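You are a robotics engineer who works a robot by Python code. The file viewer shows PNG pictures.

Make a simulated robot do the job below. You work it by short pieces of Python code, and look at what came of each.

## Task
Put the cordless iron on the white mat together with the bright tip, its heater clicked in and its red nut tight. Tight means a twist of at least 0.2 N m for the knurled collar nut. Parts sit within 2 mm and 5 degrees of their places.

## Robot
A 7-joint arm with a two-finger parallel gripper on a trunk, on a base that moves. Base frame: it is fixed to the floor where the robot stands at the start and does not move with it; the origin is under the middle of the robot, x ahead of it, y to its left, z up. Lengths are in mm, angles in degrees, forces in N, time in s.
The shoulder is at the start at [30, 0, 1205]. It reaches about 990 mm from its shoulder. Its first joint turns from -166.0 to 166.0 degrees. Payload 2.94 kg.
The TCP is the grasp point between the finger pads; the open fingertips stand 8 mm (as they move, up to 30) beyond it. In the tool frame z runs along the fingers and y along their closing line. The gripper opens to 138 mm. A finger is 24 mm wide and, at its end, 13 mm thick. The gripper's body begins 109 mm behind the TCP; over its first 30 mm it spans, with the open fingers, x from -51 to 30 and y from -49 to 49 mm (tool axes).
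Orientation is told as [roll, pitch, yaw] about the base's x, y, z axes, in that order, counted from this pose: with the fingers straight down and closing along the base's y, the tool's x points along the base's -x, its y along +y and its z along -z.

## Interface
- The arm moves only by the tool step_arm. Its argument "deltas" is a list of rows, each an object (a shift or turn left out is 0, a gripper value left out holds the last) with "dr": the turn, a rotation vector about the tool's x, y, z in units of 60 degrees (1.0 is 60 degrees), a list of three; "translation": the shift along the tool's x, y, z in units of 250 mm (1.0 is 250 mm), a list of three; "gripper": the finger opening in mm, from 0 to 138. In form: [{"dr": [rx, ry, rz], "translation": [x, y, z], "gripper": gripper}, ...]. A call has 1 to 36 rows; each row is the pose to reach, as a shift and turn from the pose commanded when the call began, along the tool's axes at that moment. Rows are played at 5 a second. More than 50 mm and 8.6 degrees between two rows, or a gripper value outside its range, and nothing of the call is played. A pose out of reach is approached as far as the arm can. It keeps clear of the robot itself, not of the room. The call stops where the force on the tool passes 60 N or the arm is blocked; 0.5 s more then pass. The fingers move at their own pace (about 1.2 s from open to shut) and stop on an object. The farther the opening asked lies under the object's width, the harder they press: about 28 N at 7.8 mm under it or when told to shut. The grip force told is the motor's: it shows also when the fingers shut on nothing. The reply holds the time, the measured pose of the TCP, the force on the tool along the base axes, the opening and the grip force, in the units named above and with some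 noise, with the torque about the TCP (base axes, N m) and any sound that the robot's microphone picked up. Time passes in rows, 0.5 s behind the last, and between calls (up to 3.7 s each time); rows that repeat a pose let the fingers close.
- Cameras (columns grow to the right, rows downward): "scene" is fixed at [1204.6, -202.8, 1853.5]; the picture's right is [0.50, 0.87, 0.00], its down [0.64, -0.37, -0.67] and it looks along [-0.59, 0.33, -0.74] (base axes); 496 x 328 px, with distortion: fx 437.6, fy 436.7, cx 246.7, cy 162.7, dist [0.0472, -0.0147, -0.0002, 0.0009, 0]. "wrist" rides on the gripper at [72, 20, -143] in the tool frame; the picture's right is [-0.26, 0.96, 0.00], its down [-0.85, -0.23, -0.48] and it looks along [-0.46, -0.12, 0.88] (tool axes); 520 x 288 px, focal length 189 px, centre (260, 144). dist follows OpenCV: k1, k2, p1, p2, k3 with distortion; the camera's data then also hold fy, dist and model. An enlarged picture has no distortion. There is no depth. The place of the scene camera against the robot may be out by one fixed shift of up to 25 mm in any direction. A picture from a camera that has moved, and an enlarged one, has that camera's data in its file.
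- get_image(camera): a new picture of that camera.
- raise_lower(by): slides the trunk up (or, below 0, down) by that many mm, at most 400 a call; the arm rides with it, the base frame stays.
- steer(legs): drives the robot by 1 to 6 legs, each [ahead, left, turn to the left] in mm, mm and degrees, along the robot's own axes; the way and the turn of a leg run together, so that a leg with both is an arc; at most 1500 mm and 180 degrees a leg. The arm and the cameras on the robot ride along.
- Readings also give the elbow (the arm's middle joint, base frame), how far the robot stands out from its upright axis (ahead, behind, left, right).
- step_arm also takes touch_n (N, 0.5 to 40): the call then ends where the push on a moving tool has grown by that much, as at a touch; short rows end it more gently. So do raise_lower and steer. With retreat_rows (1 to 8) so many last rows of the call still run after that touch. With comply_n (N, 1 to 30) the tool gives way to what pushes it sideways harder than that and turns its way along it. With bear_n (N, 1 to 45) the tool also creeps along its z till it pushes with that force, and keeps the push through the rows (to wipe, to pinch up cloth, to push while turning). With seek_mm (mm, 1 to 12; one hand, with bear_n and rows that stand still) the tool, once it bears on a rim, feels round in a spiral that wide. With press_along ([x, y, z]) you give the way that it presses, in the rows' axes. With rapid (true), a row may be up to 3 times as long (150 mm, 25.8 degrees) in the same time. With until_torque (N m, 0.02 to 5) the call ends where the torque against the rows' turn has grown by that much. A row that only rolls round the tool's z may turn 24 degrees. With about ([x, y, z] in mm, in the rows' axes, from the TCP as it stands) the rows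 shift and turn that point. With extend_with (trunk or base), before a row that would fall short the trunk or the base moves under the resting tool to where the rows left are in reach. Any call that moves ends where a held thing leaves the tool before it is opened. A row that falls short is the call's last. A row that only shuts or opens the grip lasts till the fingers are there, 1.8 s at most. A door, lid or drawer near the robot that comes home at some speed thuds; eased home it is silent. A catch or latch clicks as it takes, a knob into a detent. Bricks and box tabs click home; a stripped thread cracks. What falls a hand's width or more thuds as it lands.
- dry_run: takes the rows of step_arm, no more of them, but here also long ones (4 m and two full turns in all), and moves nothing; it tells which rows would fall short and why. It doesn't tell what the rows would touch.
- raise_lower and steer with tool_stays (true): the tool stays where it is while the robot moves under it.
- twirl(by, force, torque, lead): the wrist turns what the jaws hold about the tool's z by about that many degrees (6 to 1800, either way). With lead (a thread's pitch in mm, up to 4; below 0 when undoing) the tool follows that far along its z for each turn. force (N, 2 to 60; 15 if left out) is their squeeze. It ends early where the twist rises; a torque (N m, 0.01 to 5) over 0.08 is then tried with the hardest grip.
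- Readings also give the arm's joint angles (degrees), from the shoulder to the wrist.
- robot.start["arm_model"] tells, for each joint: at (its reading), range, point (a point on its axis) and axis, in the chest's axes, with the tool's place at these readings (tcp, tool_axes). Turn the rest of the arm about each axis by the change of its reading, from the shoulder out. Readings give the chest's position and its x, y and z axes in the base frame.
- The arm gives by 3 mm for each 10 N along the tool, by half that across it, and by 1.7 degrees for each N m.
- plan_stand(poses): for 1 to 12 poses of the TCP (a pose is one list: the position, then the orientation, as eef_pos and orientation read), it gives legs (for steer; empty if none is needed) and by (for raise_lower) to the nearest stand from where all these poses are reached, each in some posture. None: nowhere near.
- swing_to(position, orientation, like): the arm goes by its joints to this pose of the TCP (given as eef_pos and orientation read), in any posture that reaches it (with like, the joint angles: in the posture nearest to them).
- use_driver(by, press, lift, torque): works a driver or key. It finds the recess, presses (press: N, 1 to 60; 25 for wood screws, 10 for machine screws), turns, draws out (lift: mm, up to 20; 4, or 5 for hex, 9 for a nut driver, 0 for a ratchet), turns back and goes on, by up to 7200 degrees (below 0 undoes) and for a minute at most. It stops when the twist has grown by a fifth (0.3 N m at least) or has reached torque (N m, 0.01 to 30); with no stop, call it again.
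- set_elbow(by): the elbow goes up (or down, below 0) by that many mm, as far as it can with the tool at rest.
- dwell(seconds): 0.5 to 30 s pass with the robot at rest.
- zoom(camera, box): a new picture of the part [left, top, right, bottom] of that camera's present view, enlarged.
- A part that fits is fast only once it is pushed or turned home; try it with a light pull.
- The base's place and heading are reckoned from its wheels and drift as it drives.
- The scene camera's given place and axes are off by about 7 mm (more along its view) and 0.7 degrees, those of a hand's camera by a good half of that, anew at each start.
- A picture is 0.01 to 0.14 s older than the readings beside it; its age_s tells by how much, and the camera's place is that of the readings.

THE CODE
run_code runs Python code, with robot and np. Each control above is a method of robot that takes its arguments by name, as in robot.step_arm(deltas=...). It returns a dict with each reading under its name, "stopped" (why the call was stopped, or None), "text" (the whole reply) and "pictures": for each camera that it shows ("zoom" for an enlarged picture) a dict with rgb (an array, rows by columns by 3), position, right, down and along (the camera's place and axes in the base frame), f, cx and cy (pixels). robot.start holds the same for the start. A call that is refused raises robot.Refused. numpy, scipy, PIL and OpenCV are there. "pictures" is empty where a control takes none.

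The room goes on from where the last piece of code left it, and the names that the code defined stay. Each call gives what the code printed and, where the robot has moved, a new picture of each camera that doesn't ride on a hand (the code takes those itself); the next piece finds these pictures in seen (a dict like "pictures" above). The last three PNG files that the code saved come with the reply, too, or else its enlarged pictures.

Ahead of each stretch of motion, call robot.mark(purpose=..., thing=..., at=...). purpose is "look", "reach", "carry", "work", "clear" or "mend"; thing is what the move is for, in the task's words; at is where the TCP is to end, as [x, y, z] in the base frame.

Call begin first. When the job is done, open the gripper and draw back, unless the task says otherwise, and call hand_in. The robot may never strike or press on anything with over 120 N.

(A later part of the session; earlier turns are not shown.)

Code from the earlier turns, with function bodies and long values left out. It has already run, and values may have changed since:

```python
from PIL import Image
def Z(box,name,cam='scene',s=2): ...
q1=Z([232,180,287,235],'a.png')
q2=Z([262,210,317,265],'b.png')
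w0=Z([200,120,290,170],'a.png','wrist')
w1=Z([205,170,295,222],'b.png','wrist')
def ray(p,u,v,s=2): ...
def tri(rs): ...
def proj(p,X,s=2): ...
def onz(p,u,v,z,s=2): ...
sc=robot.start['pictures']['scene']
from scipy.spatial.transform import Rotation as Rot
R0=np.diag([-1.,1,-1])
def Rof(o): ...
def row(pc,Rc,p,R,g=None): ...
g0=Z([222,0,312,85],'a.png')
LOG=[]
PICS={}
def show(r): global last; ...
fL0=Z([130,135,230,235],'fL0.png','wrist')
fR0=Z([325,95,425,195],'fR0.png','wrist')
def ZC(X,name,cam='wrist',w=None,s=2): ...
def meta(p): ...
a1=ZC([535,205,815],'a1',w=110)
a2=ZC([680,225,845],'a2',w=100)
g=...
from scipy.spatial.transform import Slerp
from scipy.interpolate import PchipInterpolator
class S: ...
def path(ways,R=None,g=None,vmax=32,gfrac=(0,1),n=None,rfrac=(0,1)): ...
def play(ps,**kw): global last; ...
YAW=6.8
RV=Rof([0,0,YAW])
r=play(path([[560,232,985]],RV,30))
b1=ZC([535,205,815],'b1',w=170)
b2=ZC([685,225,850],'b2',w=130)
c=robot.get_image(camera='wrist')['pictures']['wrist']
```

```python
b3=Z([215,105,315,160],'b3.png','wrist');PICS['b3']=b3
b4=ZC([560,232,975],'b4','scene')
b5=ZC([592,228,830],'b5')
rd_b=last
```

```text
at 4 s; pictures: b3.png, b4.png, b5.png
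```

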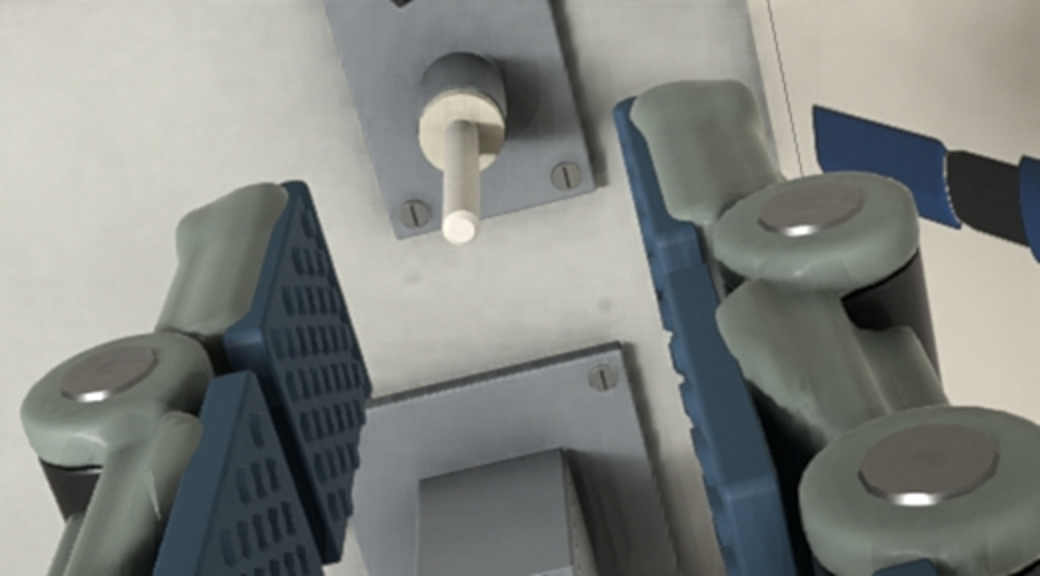

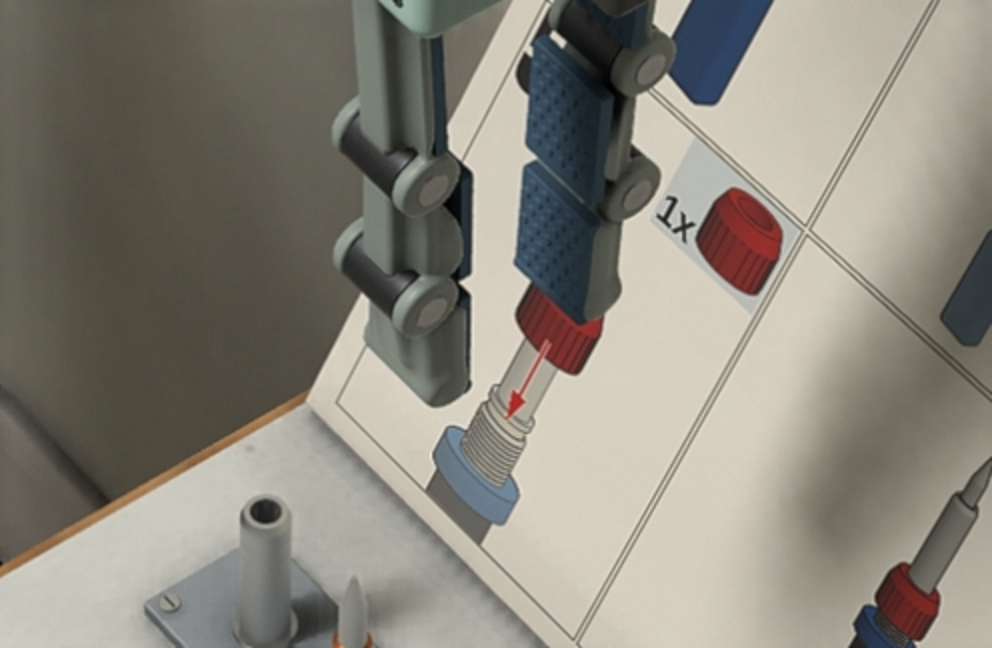

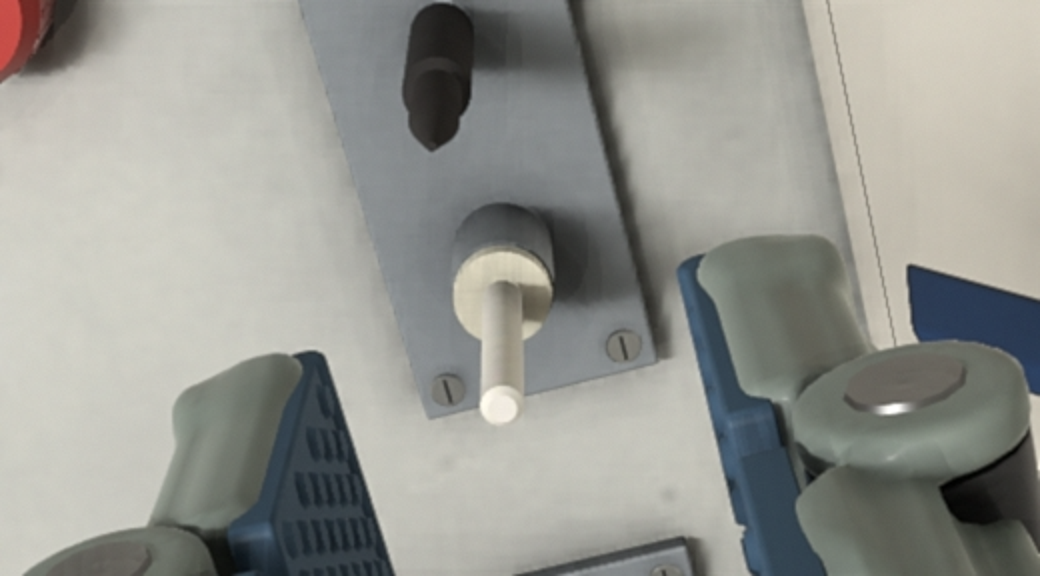

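```python
from scipy.optimize import least_squares
def camR(p): 
    M=np.array([p['right'],p['down'],p['along']],float).T
    U,_,V=np.linalg.svd(M);return U@V
Rm0=np.array([[-0.26,0.96,0],[-0.85,-0.23,-0.48],[-0.46,-0.12,0.88]]).T;U,_,V=np.linalg.svd(Rm0);Rm0=U@V
ST={}  # station: list of estimates
def station(name,rd,pic,cmd=None,w=1.0):
    ST[name]=dict(p=np.array(rd['eef_pos'],float),R=Rof(rd['orientation']),cp=np.array(pic['position'],float),cR=camR(pic),w=w,cmd=cmd,j=rd['joint angles'])
    s=ST[name];print(name,(s['R'].T@(s['cp']-s['p'])).round(2),Rot.from_matrix(Rm0.T@s['R'].T@s['cR']).as_rotvec(degrees=True).round(2))
station('s',robot.start,w0,w=0.4);station('a',LOG[0],a1);station('b',rd_b,b1)
OB=[] # (point, pic, station or None(scene), u,v,sigma)
def add(pic,st,d,sig=1.5):
    for k,(u,v) in d.items():OB.append((k,pic,st,u,v,sig))
add(q1,None,dict(sleeve=(367,68),tip=(456,134),black=(548,227),heater=(640,312),nut=(261,407),r1=(272,160),r3=(730,487),r4=(636,548),handle=(873,495),hfl=(633,413)))
add(q2,None,dict(handle=(520,143),s1=(311,378),s3=(657,440),s4=(482,564),r3=(377,133),r4=(282,195)))
add(w0,'s',dict(sleeve=(337,308),tip=(399,454),black=(461,568),nut=(201,472),r1=(274,168),r2=(382,128)))
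add(w1,'s',dict(heater=(462,107),handle=(545,508),s1=(438,172),s2=(602,120),s3=(677,266)))
add(a1,'a',dict(sleeve=(480,161),tip=(540,298),black=(600,417),heater=(653,535),nut=(374,356),r1=(432,61),r2=(529,20),r3=(755,477),hfl=(675,466)))
add(a2,'a',dict(heater=(419,40),handle=(506,460),s1=(417,162),s2=(582,105),s3=(662,268)))
add(b1,'b',dict(sleeve=(513,129),tip=(557,290),black=(596,429),heater=(630,561),nut=(347,361),r1=(451,48),r2=(559,14),r3=(693,530),r4=(603,553)))
add(b2,'b',dict(handle=(510,463),s2=(569,60),s3=(618,248),s4=(432,290)))
add(b5,'b',dict(heater=(501,406),r3=(623,346),r4=(447,390),hfl=(503,297),black=(433,150)))
add(b3,'b',dict(s2=(603,378)))
# finger features: (kind, sx, sy, opening, pic, station, cam, u, v)
FB=[]
def addf(pic,st,cam,w,L):
    for k,sx,sy,u,v in L:FB.append((k,sx,sy,w,pic,st,cam,u,v))
addf(b3,'b','w',30,[('tipc',1,-1,303,183),('tipc',-1,-1,371,390),('topc',1,-1,262,330),('topc',-1,-1,340,560),('tipc',1,1,614,105),('topc',1,1,655,240),('hd',1,-1,109,372),('hd',1,1,811,205),('hp',1,1,929,461)])
addf(b2,'b','w',30,[('hd',1,-1,190,54),('hp',1,-1,102,281),('hp',1,1,820,126)])
addf(b4,'b','s',30,[('hp',-1,-1,434,188),('hd',-1,-1,430,314),('hp',-1,1,650,68),('hd',-1,1,634,192),('tipc',1,1,515,262),('tipc',-1,1,582,322),('topc',1,1,526,163),('topc',-1,1,594,222)])
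addf(fL0,'s','w',138,[('hd',1,-1,383,191),('hp',1,-1,187,423),('tipc',1,-1,568,54),('tipc',-1,-1,623,168),('topc',1,-1,462,172),('topc',-1,-1,551,290)])
addf(fR0,'s','w',138,[('hd',1,1,528,133),('hp',1,1,795,299),('tipc',1,1,302,78),('tipc',-1,1,310,217),('topc',1,1,413,152),('topc',-1,1,410,314)])
addf(g0,'s','s',138,[('hp',-1,-1,272,415),('hd',-1,-1,277,514),('hp',-1,1,691,273),('hd',-1,1,680,376)])
FK={'tipc':[11,0,30],'topc':[11,0,0],'hd':[13,11,0],'hp':[13,11,-35]}
scR0=camR(sc);scp0=np.array(sc['position'],float)
def pix(p,cp,cR,X,s=2):
    d=cR.T@(X-cp);return np.array([(p['cx']+p['f']*d[0]/d[2])*s,(p['cy']+p['f']*d[1]/d[2])*s])
def rv(v):return Rot.from_rotvec(np.radians(v)).as_matrix()
class M:pass
def solve(verbose=True):
    names=sorted({o[0] for o in OB});sts=list(ST);fk=list(FK);ws=sorted({f[3] for f in FB}-{30})
    X0=[]
    for n in names:
        rs=[ray(o[1],o[3],o[4]) for o in OB if o[0]==n];X0.append(tri(rs)[0])
    x0=np.r_[np.zeros(18),np.zeros(6*len(sts)),np.ravel(X0),np.ravel([FK[k] for k in fk]),[-22. if w>100 else 0 for w in ws]]
    def un(x):
        M.sp=scp0+x[:3];M.sR=scR0@rv(x[3:6]);M.mp=np.array([72,20,-143.])+x[6:9];M.mR=Rm0@rv(x[9:12])
        M.gp=np.array([72,20,-143.])+x[12:15];M.gR=Rm0@rv(x[15:18]);i=18;M.T={}
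        for s in sts:M.T[s]=(ST[s]['p']+x[i:i+3],rv(x[i+3:i+6])@ST[s]['R']);i+=6
        M.X={}
        for n in names:M.X[n]=x[i:i+3];i+=3
        M.F={}
        for k in fk:M.F[k]=x[i:i+3];i+=3
        M.dz={30:0}
        for w in ws:M.dz[w]=x[i];i+=1
    def res(x,lab=None):
        un(x);r=[x[:3]/15,x[3:6]/0.6,x[6:9]/3,x[9:12]/0.6]
        for j,s in enumerate(sts):
            d=x[18+6*j:24+6*j];w=ST[s]['w'];p,R=M.T[s]
            r+=[d[:3]/0.7*w,d[3:]/0.15*w,(p+R@M.gp-ST[s]['cp'])/0.7*w,Rot.from_matrix((R@M.gR).T@ST[s]['cR']).as_rotvec(degrees=True)/0.15*w]
        for n,pic,st,u,v,sig in OB:
            cp,cR=(M.sp,M.sR) if st is None else (M.T[st][0]+M.T[st][1]@M.mp,M.T[st][1]@M.mR)
            e=pix(pic,cp,cR,M.X[n])-[u,v];r.append(e/sig)
            if lab is not None:lab.append((n,st,e))
        for k,sx,sy,w,pic,st,cam,u,v in FB:
            f=M.F[k];Xt=np.array([sx*f[0],sy*(w/2+f[1]),f[2]+M.dz[w]])
            e=(pix(pic,M.mp,M.mR,Xt) if cam=='w' else pix(pic,M.sp,M.sR,M.T[st][0]+M.T[st][1]@Xt))-[u,v]
            r.append(e/(2 if k[0]=='h' else 4))
            if lab is not None:lab.append((k+str((sx,sy,w)),st+cam,e))
        for grp in(['r1','r2','r3','r4'],['s1','s2','s3','s4']):
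            z=np.array([M.X[g][2] for g in grp]);r.append((z-z.mean())/0.1)
        return np.concatenate(r)
    o=least_squares(res,x0,loss='soft_l1',f_scale=2);lab=[];res(o.x,lab);M.o=o
    C=np.linalg.inv(o.jac.T@o.jac);sd=np.sqrt(np.diag(C))
    if verbose:
        print('cost',o.cost,len(o.fun),len(o.x));print('scene',o.x[:6].round(2));print('mount',M.mp.round(2),o.x[9:12].round(2),'sd',sd[6:12].round(2));print('given',M.gp.round(2),o.x[15:18].round(2))
        for j,s in enumerate(sts):print(s,M.T[s][0].round(2),o.x[18+6*j:24+6*j].round(2))
        for j,n in enumerate(names):print(n,M.X[n].round(2),sd[18+6*len(sts)+3*j:][:3].round(2))
        print({k:v.round(2) for k,v in M.F.items()},M.dz)
        for l in lab:
            if np.linalg.norm(l[2])>3.5:print('  res',l[0],l[1],l[2].round(1))
solve()
```

```text
s [  73.85   19.85 -141.36] [ 0.31 -0.04  0.01]
a [  72.18   18.32 -143.06] [0.29 0.05 0.12]
b [  73.91   18.67 -141.79] [ 0.02 -0.12 -0.04]
cost 27.18594508915519 248 94
scene [ -9.98  -4.14 -13.85  -0.58   0.4    0.17]
mount [  76.31   18.13 -143.51] [ 0.17  0.05 -0.52] sd [0.52 0.31 2.97 0.15 0.11 0.06]
given [  73.11   18.64 -142.33] [ 0.16 -0.05  0.06]
s [ 350.42  336.69 1128.86] [-0.48  0.59  0.26  0.06 -0.   -0.09]
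a [ 469.33  336.08 1128.56] [0.33 0.18 0.26 0.12 0.1  0.03]
b [558.27 231.99 983.92] [-0.23 -0.31 -0.28 -0.11 -0.1   0.04]
black [566.35 218.87 836.47] [0.78 0.74 3.29]
handle [698.2  219.79 889.05] [0.87 0.79 3.23]
heater [601.79 222.76 841.14] [0.8  0.75 3.28]
hfl [601.85 223.08 799.16] [0.87 0.82 3.37]
nut [549.53 147.57 791.08] [0.89 0.9  3.38]
r1 [475.59 192.57 778.75] [0.88 0.86 3.39]
r2 [471.83 222.25 778.76] [0.86 0.84 3.39]
r3 [620.68 240.32 778.74] [0.93 0.86 3.39]
r4 [624.34 210.49 778.76] [0.93 0.88 3.39]
s1 [671.17 189.23 778.44] [1.01 0.95 3.43]
s2 [664.74 242.63 778.45] [0.97 0.9  3.43]
s3 [726.05 250.06 778.46] [1.1  0.96 3.43]
s4 [732.63 196.33 778.45] [1.12 1.   3.43]
sleeve [494.51 210.04 826.07] [0.8  0.77 3.31]
tip [530.53 214.73 836.22] [0.78 0.75 3.29]
{'tipc': array([11.69,  0.26, 34.24]), 'topc': array([11.58,  1.7 ,  2.15]), 'hd': array([12.42, 14.07, -0.43]), 'hp': array([ 12.38,  14.9 , -40.98])} {30: 0, 138: np.float64(-21.37617387177888)}
  res tipc(-1, 1, 30) bs [-3.7  0.5]
  res topc(-1, 1, 30) bs [-4.2  2.6]
  res tipc(1, -1, 138) sw [-3.6 -0.8]
  res topc(1, -1, 138) sw [14.2 -4.9]
  res topc(-1, -1, 138) sw [-1.8  3.3]
  res tipc(-1, 1, 138) sw [ 3.3 -1.4]
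  res topc(1, 1, 138) sw [-2.6  3.7]
  res topc(-1, 1, 138) sw [3.8 0.8]
at 4 s; pictures: none, as the robot has not moved
```

```python
import inspect
# fix the free z gauge with the told fingertip length
_ls=least_squares
def least_squares(res,x0,**k):
    def r2(x):
        r=res(x);return np.r_[r,(M.F['tipc'][2]-29.5)/0.3]
    return _ls(r2,x0,**k)
solve(False);print({k:v.round(2) for k,v in M.X.items()},M.mp,M.F)
def rebase(st):
    # the commanded pose stands for this measured one
    p,R=M.T[st];print('rebase',(p-S.p).round(2),Rot.from_matrix(R@S.R.T).as_rotvec(degrees=True).round(2));S.p=p.copy()
rebase('b')
H=M.X['heater'].copy()
tgt=np.array([H[0],H[1],H[2]+30+12])
robot.mark(purpose='reach',thing='heater',at=[H[0],H[1],H[2]+5])
r=play(path([[H[0]-6,H[1]+1,H[2]+75],tgt],RV,24,vmax=25));rd_c=r
c1=ZC([535,200,800],'c1',w=230);c2=ZC(H+[0,0,-10],'c2',w=110);c3=ZC(H+[0,0,10],'c3','scene')
```

```text
{'black': array([566.36, 218.89, 841.19]), 'handle': array([698.13, 219.8 , 893.74]), 'heater': array([601.78, 222.78, 845.85]), 'hfl': array([601.85, 223.1 , 803.9 ]), 'nut': array([549.56, 147.64, 795.82]), 'r1': array([475.66, 192.61, 783.51]), 'r2': array([471.9 , 222.28, 783.51]), 'r3': array([620.67, 240.34, 783.5 ]), 'r4': array([624.33, 210.52, 783.51]), 's1': array([671.14, 189.26, 783.21]), 's2': array([664.7 , 242.63, 783.22]), 's3': array([725.98, 250.06, 783.23]), 's4': array([732.55, 196.36, 783.22]), 'sleeve': array([494.57, 210.08, 830.78]), 'tip': array([530.56, 214.76, 840.93])} [  76.2939239    18.12967854 -147.96995615] {'tipc': array([11.68298597,  0.22130898, 29.53459915]), 'topc': array([11.56771449,  1.6796956 , -2.45653262]), 'hd': array([12.3840473 , 14.05590628, -4.97506711]), 'hp': array([ 12.35424893,  14.88648074, -45.51290371])}
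rebase [-1.73  0.01 -1.06] [ 0.11 -0.26 -0.16]
cmd [601.78 222.78 887.85] | stopped None
{'t': 6.0, 'eef_pos': [602.4, 223.7, 886.9], 'orientation': [0.0, 0.2, 6.7], 'ft_force': [-0.3, -0.5, -0.1], 'ft_torque': [0.03, -0.02, -0.02], 'gripper_width': 24.4, 'finger_force': 0.1, 'joint angles': [-25.9, 45.9, 0.4, 99.9, -0.3, 34.4, 19.8], "joints allow a turn about the tool's z of": [200.0, -240.0], 'trunk travel left (down, up)': [-425.0, 29.0], 'robot x, y, heading': [116.9, -0.9, -0.0], 'chest position': [119.2, 0.4, 1204.6]}
at 6 s; pictures: scene, c1.png, c2.png, c3.png
```

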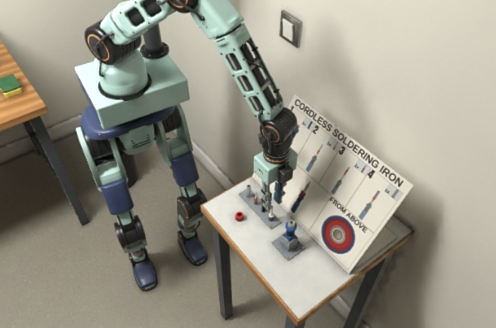

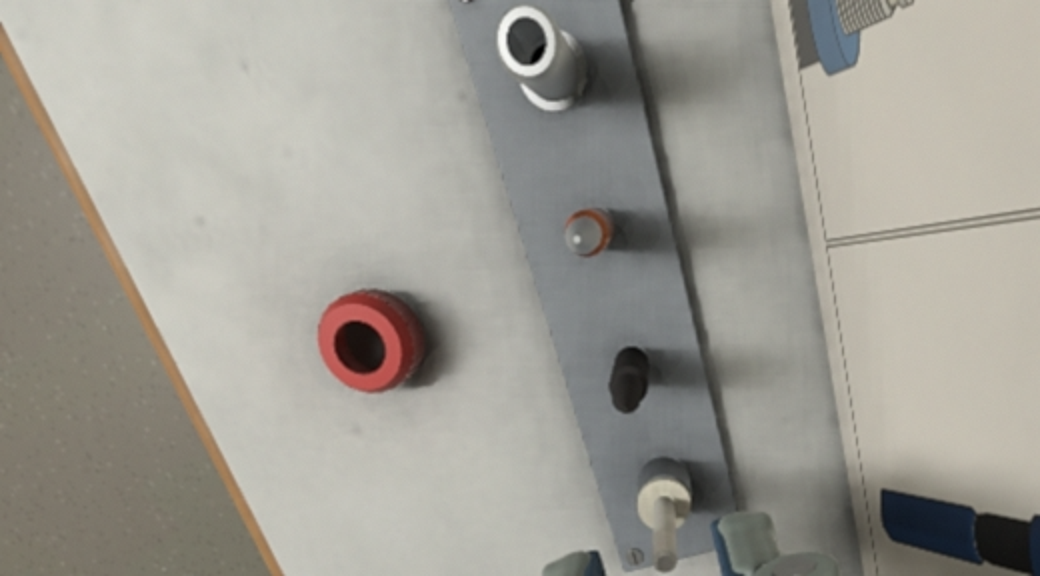

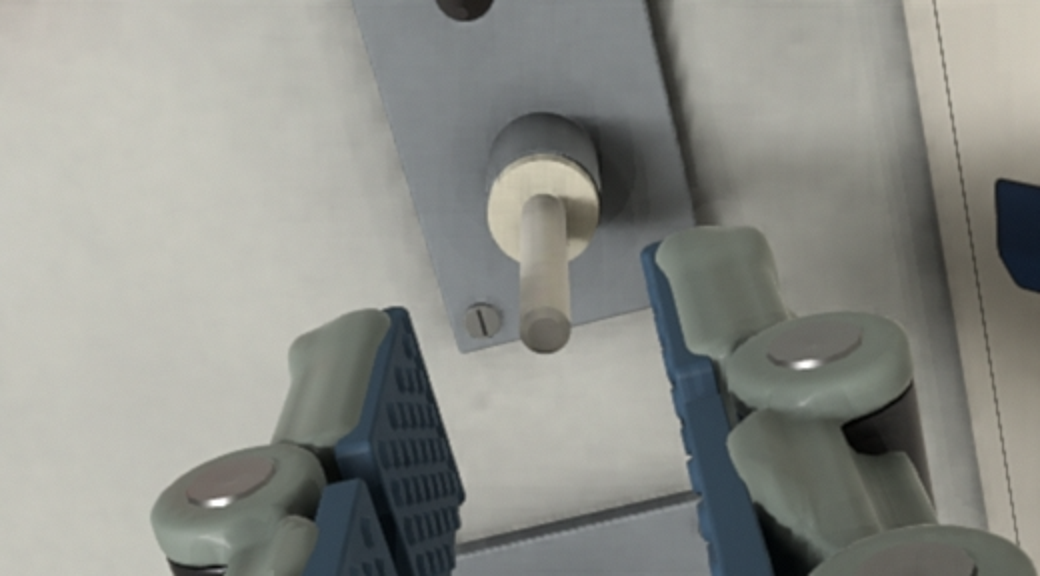

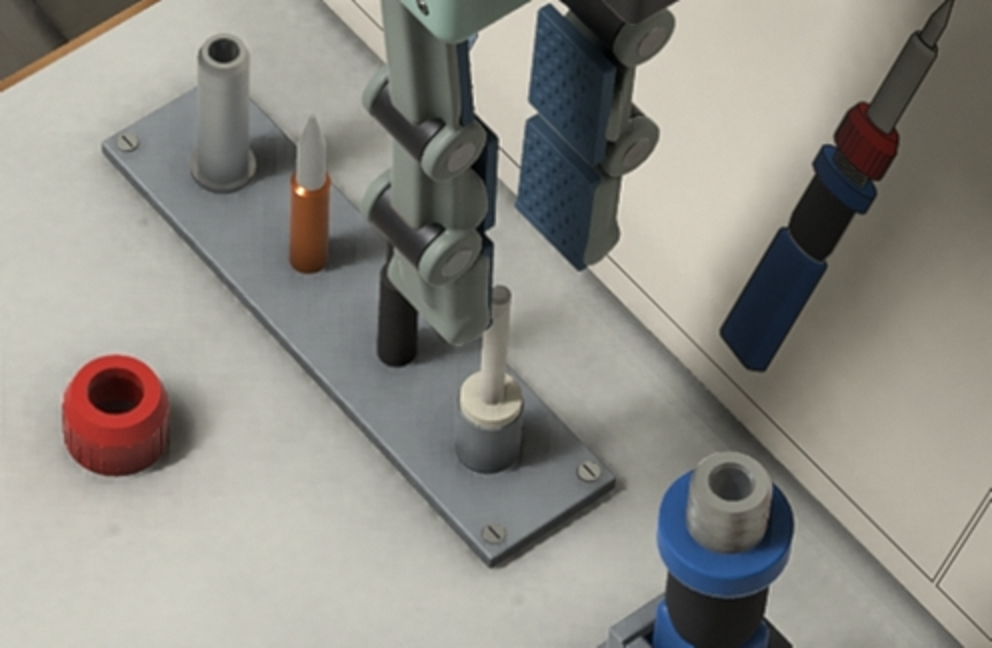

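```python
station('c',rd_c,c1)
add(c1,'c',dict(sleeve=(526,41),tip=(579,238),nut=(360,347),r4=(635,557)))
add(c2,'c',dict(heater=(546,332),r4=(482,320),hfl=(543,211)))
add(c3,None,dict(sleeve=(223,49),tip=(312,115),heater=(500,294),nut=(116,391),r1=(127,142),r3=(589,470),r4=(493,533),handle=(732,479)))
addf(c2,'c','w',24.2,[('tipc',1,-1,405,309),('tipc',-1,-1,465,496),('tipc',1,1,641,252),('hd',1,-1,231,481),('hd',1,1,815,346)])
addf(c3,'c','s',24.2,[('hp',-1,-1,459,154),('hd',-1,-1,455,261),('hp',-1,1,652,39),('hd',-1,1,635,150),('tipc',1,1,517,209),('tipc',-1,1,581,269)])
solve()
p,R=M.T['c'];print('heater in tool',R.T@(M.X['heater']-p),R.T@(M.X['hfl']-p))
```

```text
c [  72.46   20.03 -143.65] [ 0.13 -0.15  0.14]
cost 42.01053584743451 313 101
scene [-8.33 -3.64 -9.83 -0.52  0.35  0.1 ]
mount [  76.54   18.1  -148.84] [ 0.16  0.08 -0.53] sd [0.43 0.28 0.72 0.13 0.1  0.06]
given [  72.88   19.13 -142.74] [ 0.14 -0.11  0.09]
s [ 350.3   336.54 1128.55] [-0.6   0.44 -0.05  0.1   0.01 -0.05]
a [ 469.22  336.   1128.32] [0.22 0.1  0.02 0.17 0.1  0.07]
b [558.38 232.12 983.56] [-0.12 -0.18 -0.64 -0.06 -0.08  0.08]
c [602.38 223.69 887.54] [-0.02 -0.01  0.64 -0.03 -0.02 -0.06]
black [566.36 219.14 841.13] [0.55 0.52 0.93]
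handle [698.29 220.16 893.8 ] [0.61 0.57 0.82]
heater [601.89 223.2  845.94] [0.54 0.52 0.86]
hfl [601.79 223.33 803.75] [0.6  0.57 1.02]
nut [549.63 147.85 795.65] [0.62 0.63 1.01]
r1 [475.59 192.8  783.4 ] [0.65 0.63 1.01]
r2 [471.76 222.48 783.41] [0.64 0.63 1.01]
r3 [620.65 240.75 783.4 ] [0.63 0.6  1.  ]
r4 [624.3  210.85 783.4 ] [0.63 0.6  1.  ]
s1 [671.28 189.66 783.13] [0.71 0.68 1.05]
s2 [664.79 243.1  783.13] [0.68 0.64 1.06]
s3 [726.11 250.58 783.14] [0.77 0.7  1.05]
s4 [732.75 196.82 783.13] [0.79 0.73 1.05]
sleeve [494.54 210.23 830.77] [0.58 0.54 0.95]
tip [530.43 214.94 840.9 ] [0.55 0.53 0.91]
{'tipc': array([11.67,  0.5 , 29.54]), 'topc': array([11.6 ,  1.78, -2.86]), 'hd': array([12.5 , 14.23, -5.49]), 'hp': array([ 12.5 ,  14.97, -46.16])} {30: 0, 24.2: np.float64(-1.0291195485740137), 138: np.float64(-21.455438579321143)}
  res topc(-1, 1, 30) bs [-4.2  2.7]
  res tipc(1, -1, 138) sw [-3.6 -1.2]
  res topc(1, -1, 138) sw [14.8 -5. ]
  res topc(-1, -1, 138) sw [-1.3  3.3]
  res tipc(-1, 1, 138) sw [ 3.3 -2.1]
  res topc(1, 1, 138) sw [-3.2  4.2]
  res tipc(1, 1, 24.2) cs [-2.4 -4.8]
  res tipc(-1, 1, 24.2) cs [-3.7 -0.7]
heater in tool [ 0.41057031 -0.41538458 41.60566265] [ 0.36571159 -0.2498598  83.78723212]
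at 6 s; pictures: none, as the robot has not moved
```

```python
rebase('c');H=M.X['heater'].copy()
tgt=np.array([H[0],H[1],H[2]+4.5])
robot.mark(purpose='reach',thing='heater',at=tgt.tolist())
ps=path([tgt],RV,16,vmax=12);ps+=[(tgt,RV,0.)]
r=play(ps);rd_d=r
d1=ZC([560,200,800],'d1',w=260);d2=ZC(H+[0,0,-25],'d2',w=100);d3=ZC(H+[0,0,-10],'d3','scene')
```

```text
rebase [ 0.6   0.92 -0.31] [-0.05  0.18 -0.16]
cmd [601.89 223.2  850.44] | stopped None
{'t': 8.0, 'eef_pos': [602.6, 222.4, 851.0], 'orientation': [0.1, -0.2, 6.8], 'ft_force': [-1.1, -0.3, 0.0], 'ft_torque': [-0.03, -0.04, -0.01], 'gripper_width': 6.1, 'finger_force': 26.6, 'joint angles': [-25.9, 50.5, 0.3, 99.3, -0.4, 30.1, 19.8], "joints allow a turn about the tool's z of": [200.0, -240.0], 'trunk travel left (down, up)': [-425.0, 29.0], 'robot x, y, heading': [116.9, -0.9, -0.0], 'chest position': [119.2, 0.5, 1204.6]}
at 8 s; pictures: scene, d1.png, d2.png, d3.png
```

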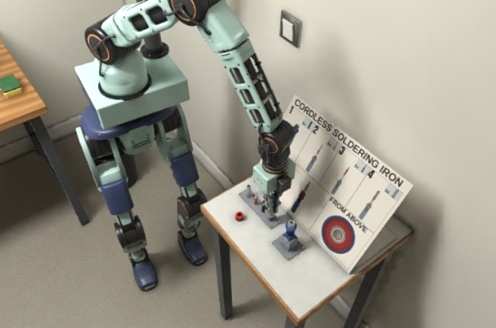

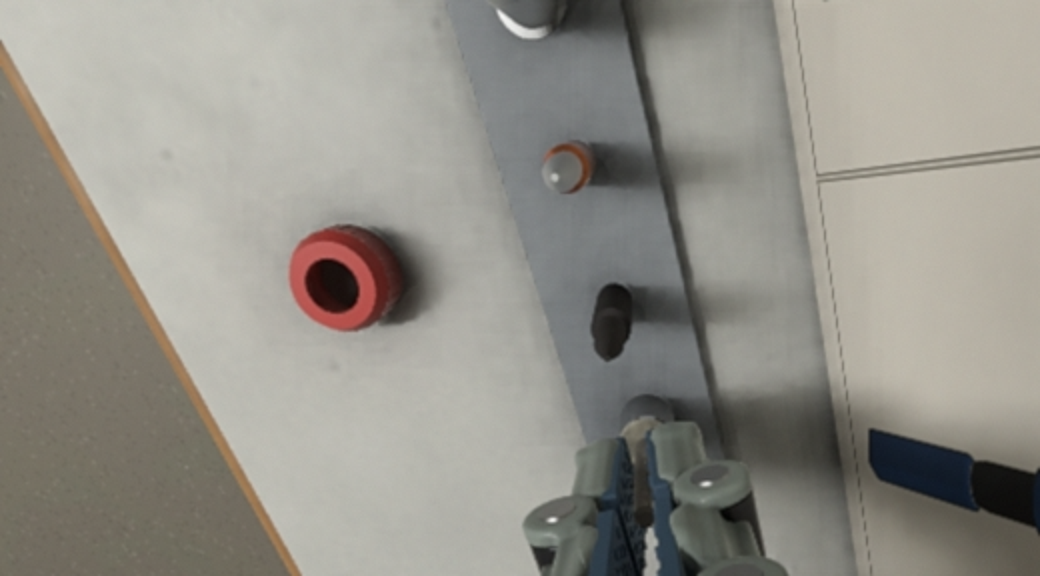

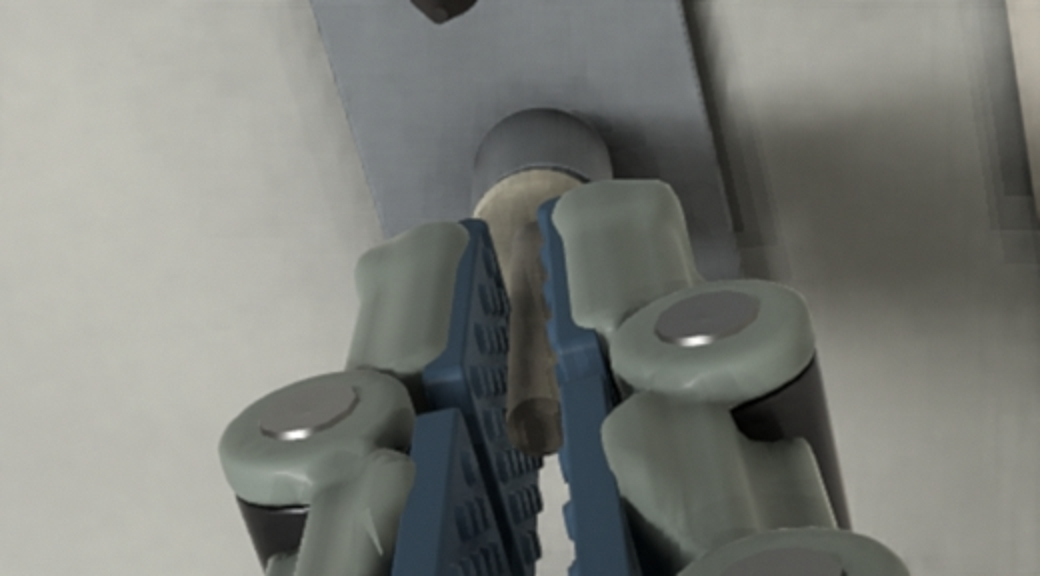

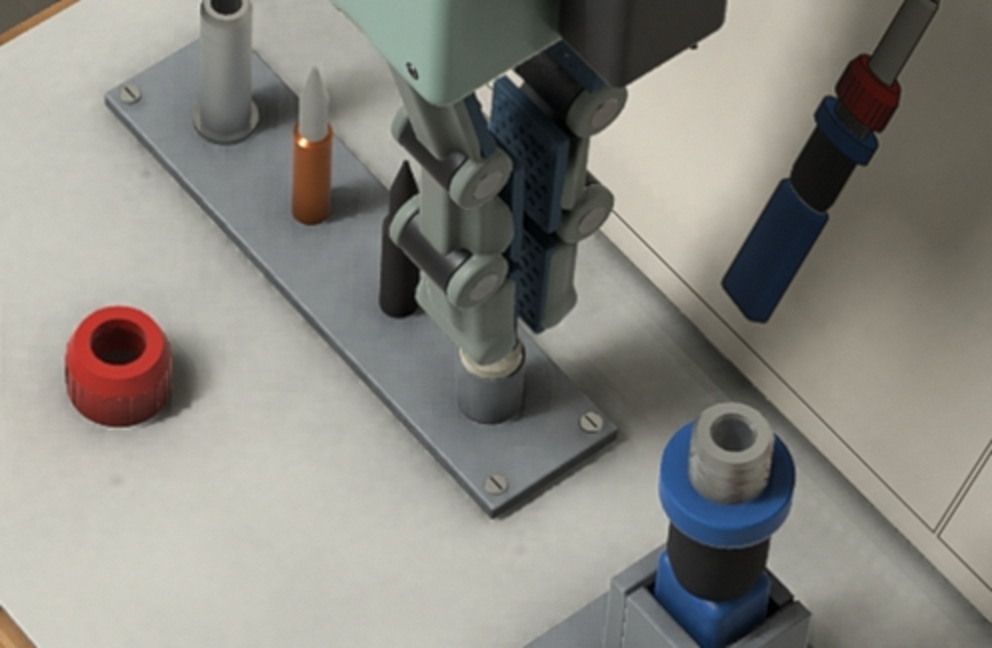

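```python
B=M.X['handle'].copy()
robot.mark(purpose='carry',thing='heater',at=[B[0],B[1],B[2]+49.5])
ps=path([[H[0],H[1],875],[H[0],H[1],905],[H[0]+25,H[1]-1,965],[B[0]-20,B[1]+0.5,984],[B[0],B[1],972]],RV,vmax=22)
print(np.array([p for p,_,_ in ps]).round(1))
r=play(ps);rd_e=r
e1=ZC([630,215,790],'e1',w=230);e2=ZC(B+[0,0,15],'e2',w=100);e3=ZC(B+[0,0,25],'e3','scene')
```

```text
[[601.9 223.2 853.3]
 [601.9 223.2 861.4]
 [601.9 223.2 873.8]
 [601.9 223.2 889.8]
 [602.  223.2 908. ]
 [606.3 223.  929.1]
 [615.6 222.6 950.2]
 [627.1 222.2 965.2]
 [643.2 221.7 975. ]
 [662.5 221.1 981.8]
 [678.3 220.7 984. ]
 [689.1 220.4 979.8]
 [695.9 220.2 974.2]
 [698.3 220.2 972. ]]
cmd [698.29 220.16 972.  ] | stopped None
{'t': 11.3, 'eef_pos': [698.6, 221.6, 973.8], 'orientation': [0.1, -0.2, 6.8], 'ft_force': [-0.1, 0.1, -0.4], 'ft_torque': [-0.02, 0.0, -0.01], 'gripper_width': 6.1, 'finger_force': 27.1, 'joint angles': [-21.7, 47.3, 0.4, 78.6, -0.3, 53.9, 15.4], "joints allow a turn about the tool's z of": [190.0, -220.0], 'trunk travel left (down, up)': [-425.0, 29.0], 'robot x, y, heading': [116.9, -0.9, -0.0], 'chest position': [119.2, 0.5, 1204.6]}
at 11 s; pictures: scene, e1.png, e2.png, e3.png
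```

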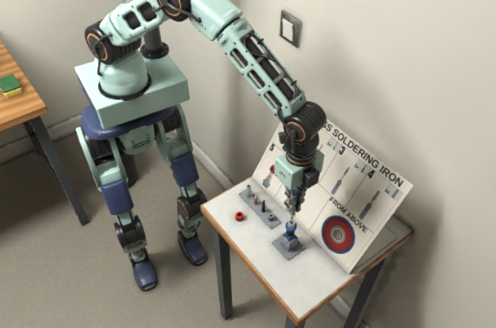

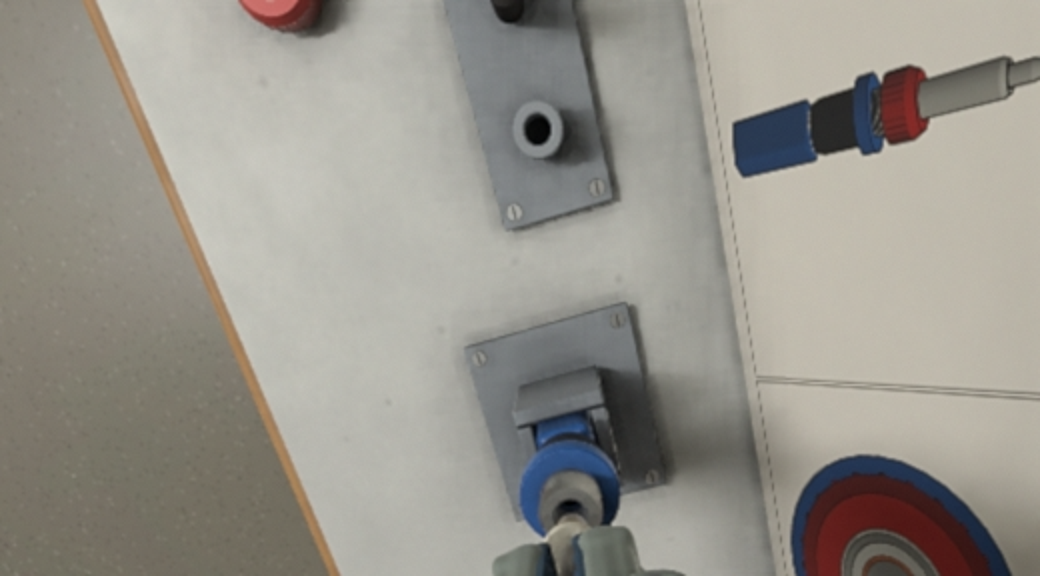

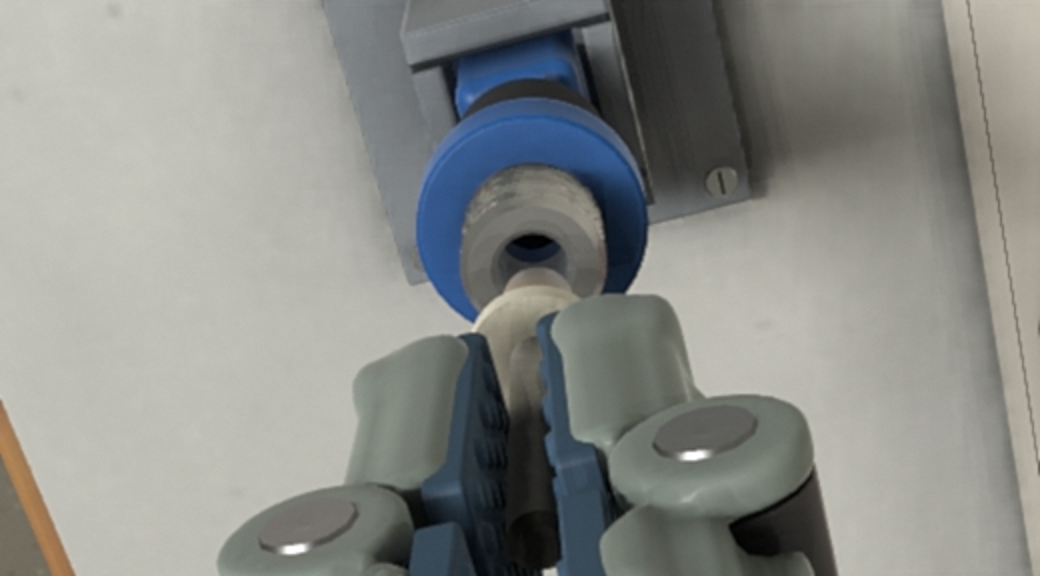

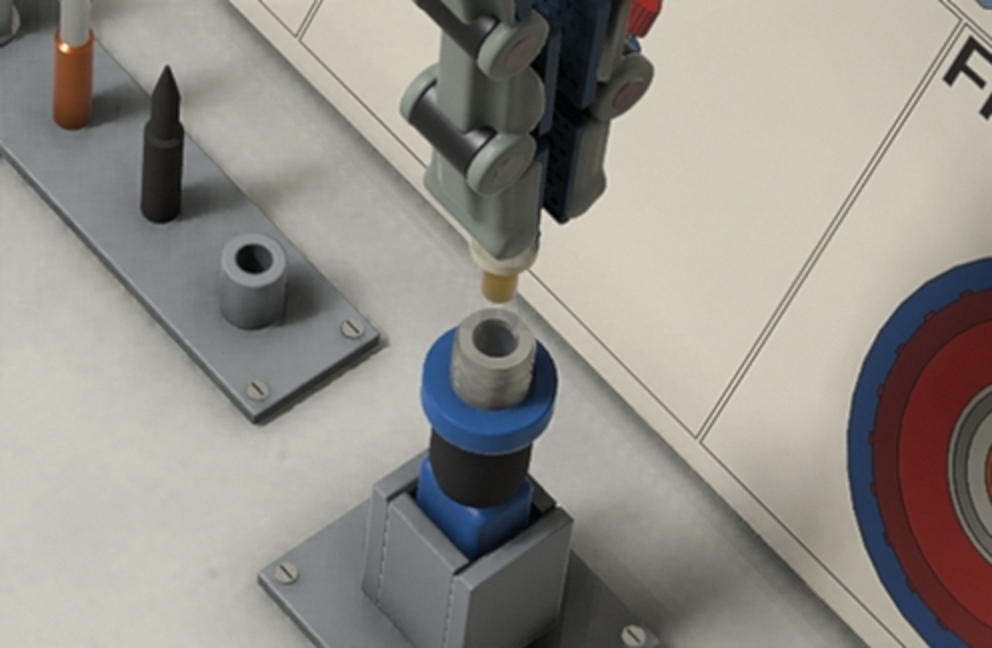

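```python
from PIL import ImageDraw
station('d',rd_d,d1);station('e',rd_e,e1)
add(d1,'d',dict(nut=(332,286),tip=(556,177)))
add(d2,'d',dict(heater=(534,425)),2.5)
addf(d2,'d','w',6.1,[('tipc',1,-1,486,222),('tipc',1,1,538,210),('hd',1,-1,309,411),('hd',1,1,707,317)])
addf(d3,'d','s',6.1,[('hp',-1,-1,485,183),('hd',-1,-1,482,286),('hp',-1,1,602,112),('hd',-1,1,589,218),('tipc',-1,1,538,332)])
add(e1,'e',dict(r3=(597,188),r4=(514,213),s1=(478,358),s2=(617,320),s3=(652,478)))
add(e2,'e',dict(s3=(721,182),handle=(534,267)))
add(e3,None,dict(r3=(352,328),r4=(257,390),s1=(286,573),s3=(634,636),handle=(495,339)))
addf(e3,'e','s',6.1,[('hp',-1,-1,519,48),('hd',-1,-1,508,167),('hd',-1,1,627,92),('tipc',-1,1,561,222)])
solve()
def cam_of(st):
    return (M.sp,M.sR) if st is None else (M.T[st][0]+M.T[st][1]@M.mp,M.T[st][1]@M.mR)
def overlay(pic,st,circles,name,center=None,half=110,k=4,s=2):
    cp,cR=cam_of(st)
    im=Image.fromarray(pic['rgb']);c=pix(pic,cp,cR,np.array(center if center is not None else circles[0][0]),1)
    h=half/2;l,t=int(c[0]-h),int(c[1]-h);n=int(2*h);K=2*k
    im=im.crop((l,t,l+n,t+n)).resize((n*K,n*K),Image.BICUBIC);d=ImageDraw.Draw(im)
    for C,rad,col in circles:
        for a in np.linspace(0,2*np.pi,36,endpoint=False):
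            q=(pix(pic,cp,cR,np.array(C)+rad*np.array([np.cos(a),np.sin(a),0]),1)-[l,t])*K
            d.ellipse([q[0]-1.2,q[1]-1.2,q[0]+1.2,q[1]+1.2],fill=col)
    im.save(name);return l,t,K
p,R=M.T['e'];B=M.X['handle'].copy()
pd,Rd=M.T['d'];hin=Rd.T@(M.X['heater']-pd);print('heater top in tool',hin,'handle in tool',R.T@(B-p))
T=lambda v:p+R@np.array(v,float)
cs=[(B,9,'red'),(B,5.2,'red'),(T([hin[0],0,hin[2]+42]),7.5,'lime'),(T([hin[0],0,hin[2]+42+3+16]),4,'cyan')]
print(overlay(e2,'e',cs,'a.png',half=100),overlay(e3,None,cs,'b.png',center=B+[0,0,12],half=100))
```

```text
d [  71.56   20.93 -142.11] [ 0.09 -0.37  0.14]
e [  73.54   18.65 -143.33] [ 0.03 -0.26  0.08]
cost 88.42780278180818 393 114
scene [-8.120e+00 -2.290e+00 -1.186e+01 -4.900e-01  3.100e-01  1.000e-02]
mount [  76.62   17.93 -148.14] [ 0.09  0.14 -0.54] sd [0.35 0.26 0.64 0.11 0.09 0.06]
given [  72.67   19.32 -142.73] [ 0.12 -0.17  0.11]
s [ 350.65  336.15 1128.38] [-0.25  0.05 -0.22  0.09  0.   -0.01]
a [ 469.23  335.8  1128.35] [ 0.23 -0.1   0.05  0.16  0.08  0.11]
b [558.71 232.15 983.73] [ 0.21 -0.15 -0.47 -0.04 -0.1   0.12]
c [602.74 223.83 887.89] [ 0.34  0.13  0.99  0.01 -0.06 -0.03]
d [602.76 223.23 850.4 ] [ 0.16  0.83 -0.6  -0.1   0.04 -0.07]
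e [697.42 220.95 974.  ] [-1.18 -0.65  0.2  -0.04 -0.01 -0.02]
black [566.87 219.35 841.49] [0.45 0.43 0.79]
handle [698.73 220.5  894.01] [0.46 0.43 0.67]
heater [602.29 223.32 846.26] [0.43 0.41 0.71]
hfl [602.25 223.59 804.25] [0.48 0.46 0.85]
nut [550.34 148.27 796.06] [0.49 0.5  0.82]
r1 [476.37 193.01 783.89] [0.54 0.52 0.8 ]
r2 [472.54 222.63 783.9 ] [0.53 0.53 0.8 ]
r3 [621.12 241.   783.9 ] [0.49 0.48 0.8 ]
r4 [624.79 211.18 783.89] [0.49 0.47 0.79]
s1 [671.7  189.94 783.73] [0.54 0.53 0.82]
s2 [665.13 243.39 783.75] [0.54 0.51 0.83]
s3 [726.52 251.02 783.76] [0.58 0.54 0.82]
s4 [733.05 197.34 783.74] [0.63 0.59 0.82]
sleeve [495.24 210.39 831.12] [0.48 0.45 0.81]
tip [531.06 215.17 841.25] [0.44 0.43 0.77]
{'tipc': array([11.62,  0.24, 29.53]), 'topc': array([11.6 ,  1.73, -2.6 ]), 'hd': array([12.71, 13.82, -5.74]), 'hp': array([ 12.64,  14.8 , -45.97])} {30: 0, 6.1: np.float64(-2.3722342568448997), 24.2: np.float64(-1.020558720618241), 138: np.float64(-21.206049017975136)}
  res heater d [9.8 0.7]
  res tipc(-1, 1, 30) bs [-4.9  1. ]
  res topc(-1, 1, 30) bs [-5.   2.9]
  res topc(1, -1, 138) sw [14.6 -5.5]
  res topc(1, 1, 138) sw [-2.6  3.8]
  res topc(-1, 1, 138) sw [3.5 0.9]
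  res tipc(1, -1, 24.2) cw [4.6 0.5]
  res tipc(-1, -1, 24.2) cw [3.3 1.6]
  res tipc(1, 1, 24.2) cw [-4.   1.9]
  res hd(1, -1, 24.2) cw [5. 1.]
  res hd(1, 1, 24.2) cw [-5.   0.9]
  res hp(-1, 1, 24.2) cs [-3.3  1.1]
  res tipc(1, 1, 24.2) cs [-3.6 -4.2]
  res tipc(-1, 1, 24.2) cs [-5.2 -0.3]
  res tipc(1, -1, 6.1) dw [-8.5 -0.1]
  res tipc(1, 1, 6.1) dw [ 6.7 -4.5]
  res hd(1, -1, 6.1) dw [-8.2  0.3]
  res hd(1, 1, 6.1) dw [ 8.2 -3.1]
  res hp(-1, 1, 6.1) ds [ 4.  -2.5]
  res hd(-1, 1, 6.1) ds [ 3.7 -1.3]
  res hd(-1, 1, 6.1) es [ 3.1 -2.6]
  res tipc(-1, 1, 6.1) es [ 1.3 -3.8]
heater top in tool [0.46639887 0.14551032 4.14124333] handle in tool [-0.96440007 -0.678309   79.99673883]
(216, 83, 8) (199, 102, 8)
at 11 s; pictures: a.png, b.png
```

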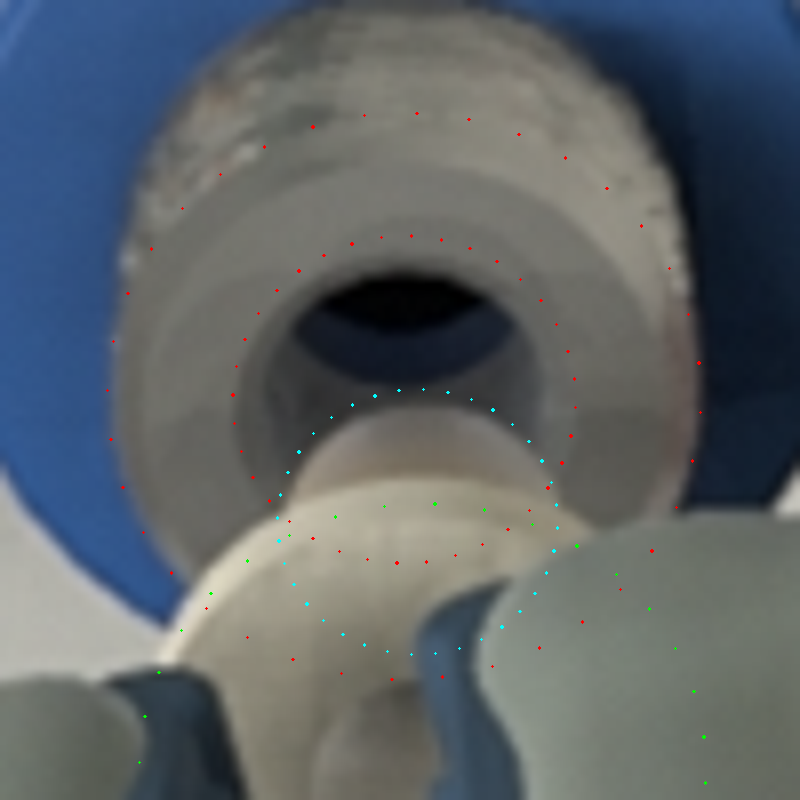

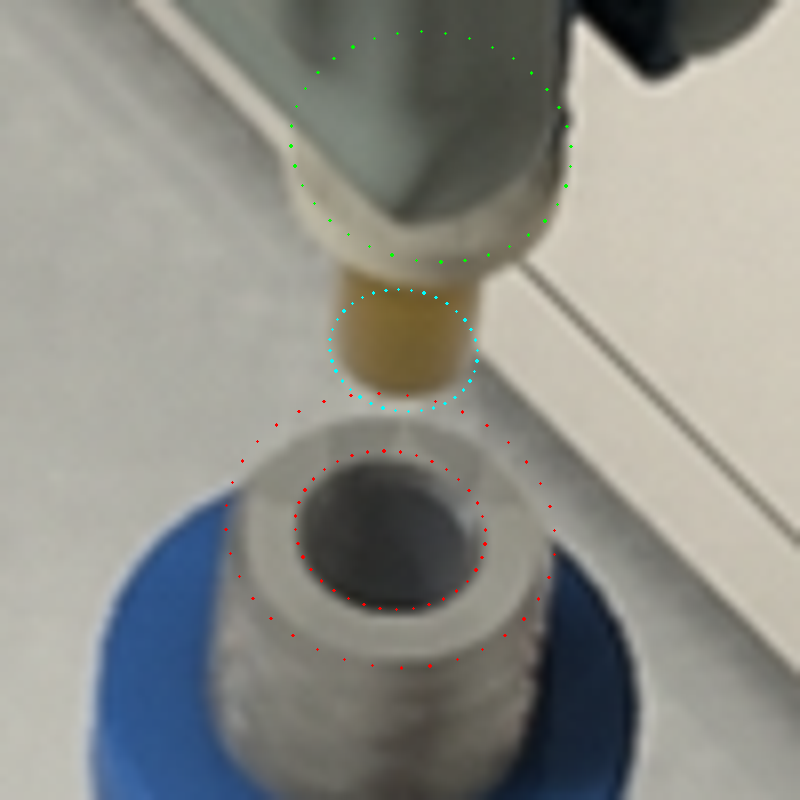

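```python
def rep(n,pic,u,v):
    for i,o in enumerate(OB):
        if o[0]==n and o[1] is pic:OB[i]=(n,pic,o[2],u,v,o[5])
rep('heater',d2,543,425);rep('handle',e2,534,271)
# the finger gap differs a little from its reading: fit it per opening
WC={6.1:-1.3,24.2:0.8}
FB[:]=[f for f in FB if not(f[0]=='topc' and f[3]==138 and f[1]==1 and f[2]==-1)]
FB[:]=[(f[0],f[1],f[2],round(f[3]+WC.get(f[3],0),2))+f[4:] for f in FB]
solve()
p,R=M.T['e'];B=M.X['handle'].copy()
pd,Rd=M.T['d'];hin=Rd.T@(M.X['heater']-pd);print('heater top in tool',hin,Rd.T@(M.X['hfl']-pd),'handle in tool',R.T@(B-p))
print(Rot.from_matrix(R@R0.T).as_euler('xyz',degrees=True))
```

```text
cost 48.66368304883281 391 114
scene [ -6.49  -1.93 -11.22  -0.46   0.25   0.04]
mount [  76.9    18.07 -148.48] [ 0.05  0.1  -0.54] sd [0.34 0.25 0.63 0.11 0.09 0.06]
given [  72.63   19.37 -142.71] [ 0.13 -0.19  0.11]
s [ 350.44  336.4  1128.55] [-0.46  0.3  -0.05  0.1   0.02  0.01]
a [ 469.15  335.91 1128.42] [0.15 0.01 0.12 0.18 0.09 0.13]
b [558.71 232.19 983.82] [ 0.21 -0.11 -0.38 -0.04 -0.09  0.13]
c [602.76 223.83 888.01] [ 0.36  0.13  1.11  0.   -0.08 -0.02]
d [602.82 223.   850.42] [ 0.22  0.6  -0.58 -0.08  0.02 -0.08]
e [697.46 220.92 973.75] [-1.14 -0.68 -0.05 -0.02 -0.03 -0.02]
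black [566.82 219.27 841.61] [0.45 0.42 0.78]
handle [699.   220.41 894.2 ] [0.45 0.43 0.67]
heater [602.3  223.29 846.37] [0.42 0.4  0.71]
hfl [602.25 223.49 804.36] [0.48 0.45 0.85]
nut [550.27 148.07 796.22] [0.49 0.49 0.82]
r1 [476.22 192.88 784.01] [0.53 0.51 0.79]
r2 [472.4  222.55 784.02] [0.53 0.53 0.79]
r3 [621.14 240.91 784.02] [0.49 0.47 0.79]
r4 [624.83 211.06 784.01] [0.48 0.46 0.79]
s1 [671.77 189.8  783.84] [0.54 0.52 0.81]
s2 [665.2  243.31 783.85] [0.53 0.5  0.82]
s3 [726.61 250.93 783.86] [0.57 0.53 0.81]
s4 [733.22 197.19 783.85] [0.63 0.59 0.82]
sleeve [495.09 210.3  831.26] [0.47 0.45 0.8 ]
tip [530.95 215.06 841.38] [0.44 0.42 0.76]
{'tipc': array([11.67,  0.32, 29.54]), 'topc': array([11.62,  1.77, -2.4 ]), 'hd': array([12.79, 13.93, -5.84]), 'hp': array([ 12.78,  14.89, -46.17])} {30: 0, 4.8: np.float64(-2.5071595488484877), 25.0: np.float64(-0.8262496971435724), 138: np.float64(-21.284983861667172)}
  res tipc(-1, 1, 30) bs [-4.7  1. ]
  res topc(-1, 1, 30) bs [-5.2  3.6]
  res topc(1, 1, 138) sw [-4.3  3.8]
  res tipc(1, 1, 25.0) cs [-2.1 -4.9]
  res tipc(-1, 1, 25.0) cs [-3.5 -0.8]
heater top in tool [0.49629202 0.34368008 4.04139177] [ 0.64604887  0.53633988 46.0529822 ] handle in tool [-1.1451423  -0.79126687 79.55112241]
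[ 0.0751908  -0.2300798   6.78323179]
at 11 s; pictures: none, as the robot has not moved
```

```python
rebase('e')
off=R@np.array([0.5,0.1,65]);xy=B[:2]-off[:2];print(xy)
robot.mark(purpose='carry',thing='heater',at=[xy[0],xy[1],943.2])
x0=S.p.copy()
ps=[(np.r_[x0[:2]+(xy-x0[:2])*f,z],RV,None) for f,z in[(0.5,971),(1,967),(1,963),(1,960),(1,957),(1,954),(1,951),(1,948),(1,946),(1,944),(1,942),(1,940)]]
r=play(ps,touch_n=6);print(r['text'])
f2=ZC(B+[0,0,5],'f2',w=100);f3=ZC(B+[0,0,15],'f3','scene')
```

```text
rebase [-0.82  0.75  1.75] [ 0.1  -0.22 -0.02]
[699.25594813 220.25033675]
cmd [699.26 220.25 940.  ] | stopped None
{'t': 13.9, 'eef_pos': [701.5, 219.2, 942.6], 'orientation': [0.2, -0.2, 6.8], 'ft_force': [-0.8, 0.1, 4.7], 'ft_torque': [0.0, 0.07, 0.03], 'gripper_width': 6.1, 'finger_force': 26.9, 'joint angles': [-21.4, 50.6, 0.4, 78.2, -0.3, 51.1, 15.1], "joints allow a turn about the tool's z of": [190.0, -220.0], 'trunk travel left (down, up)': [-425.0, 29.0], 'robot x, y, heading': [116.9, -0.8, -0.0], 'chest position': [118.7, 0.4, 1204.7], 'heard': 'snap'}
t: 13.9
eef_pos: [701.5, 219.2, 942.6]
orientation: [0.2, -0.2, 6.8]
ft_force: [-0.8, 0.1, 4.7]
ft_torque: [0.0, 0.07, 0.03]
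gripper_width: 6.1
finger_force: 26.9
joint angles: [-21.4, 50.6, 0.4, 78.2, -0.3, 51.1, 15.1]
elbow: [427.7, 109.5, 1408.5]
joints allow a turn about the tool's z of: [190.0, -220.0]
trunk travel left (down, up): [-425.0, 29.0]
robot x, y, heading: [116.9, -0.8, -0.0]
stands out: [634.0, 283.0, 283.0, 283.0]
chest position: [118.7, 0.4, 1204.7]
chest axes: [[1.0, -0.0007, 0.0005], [0.0007, 1.0, 0.0001], [-0.0005, -0.0001, 1.0]]
heard: snap
at 14 s; pictures: scene, f2.png, f3.png
```

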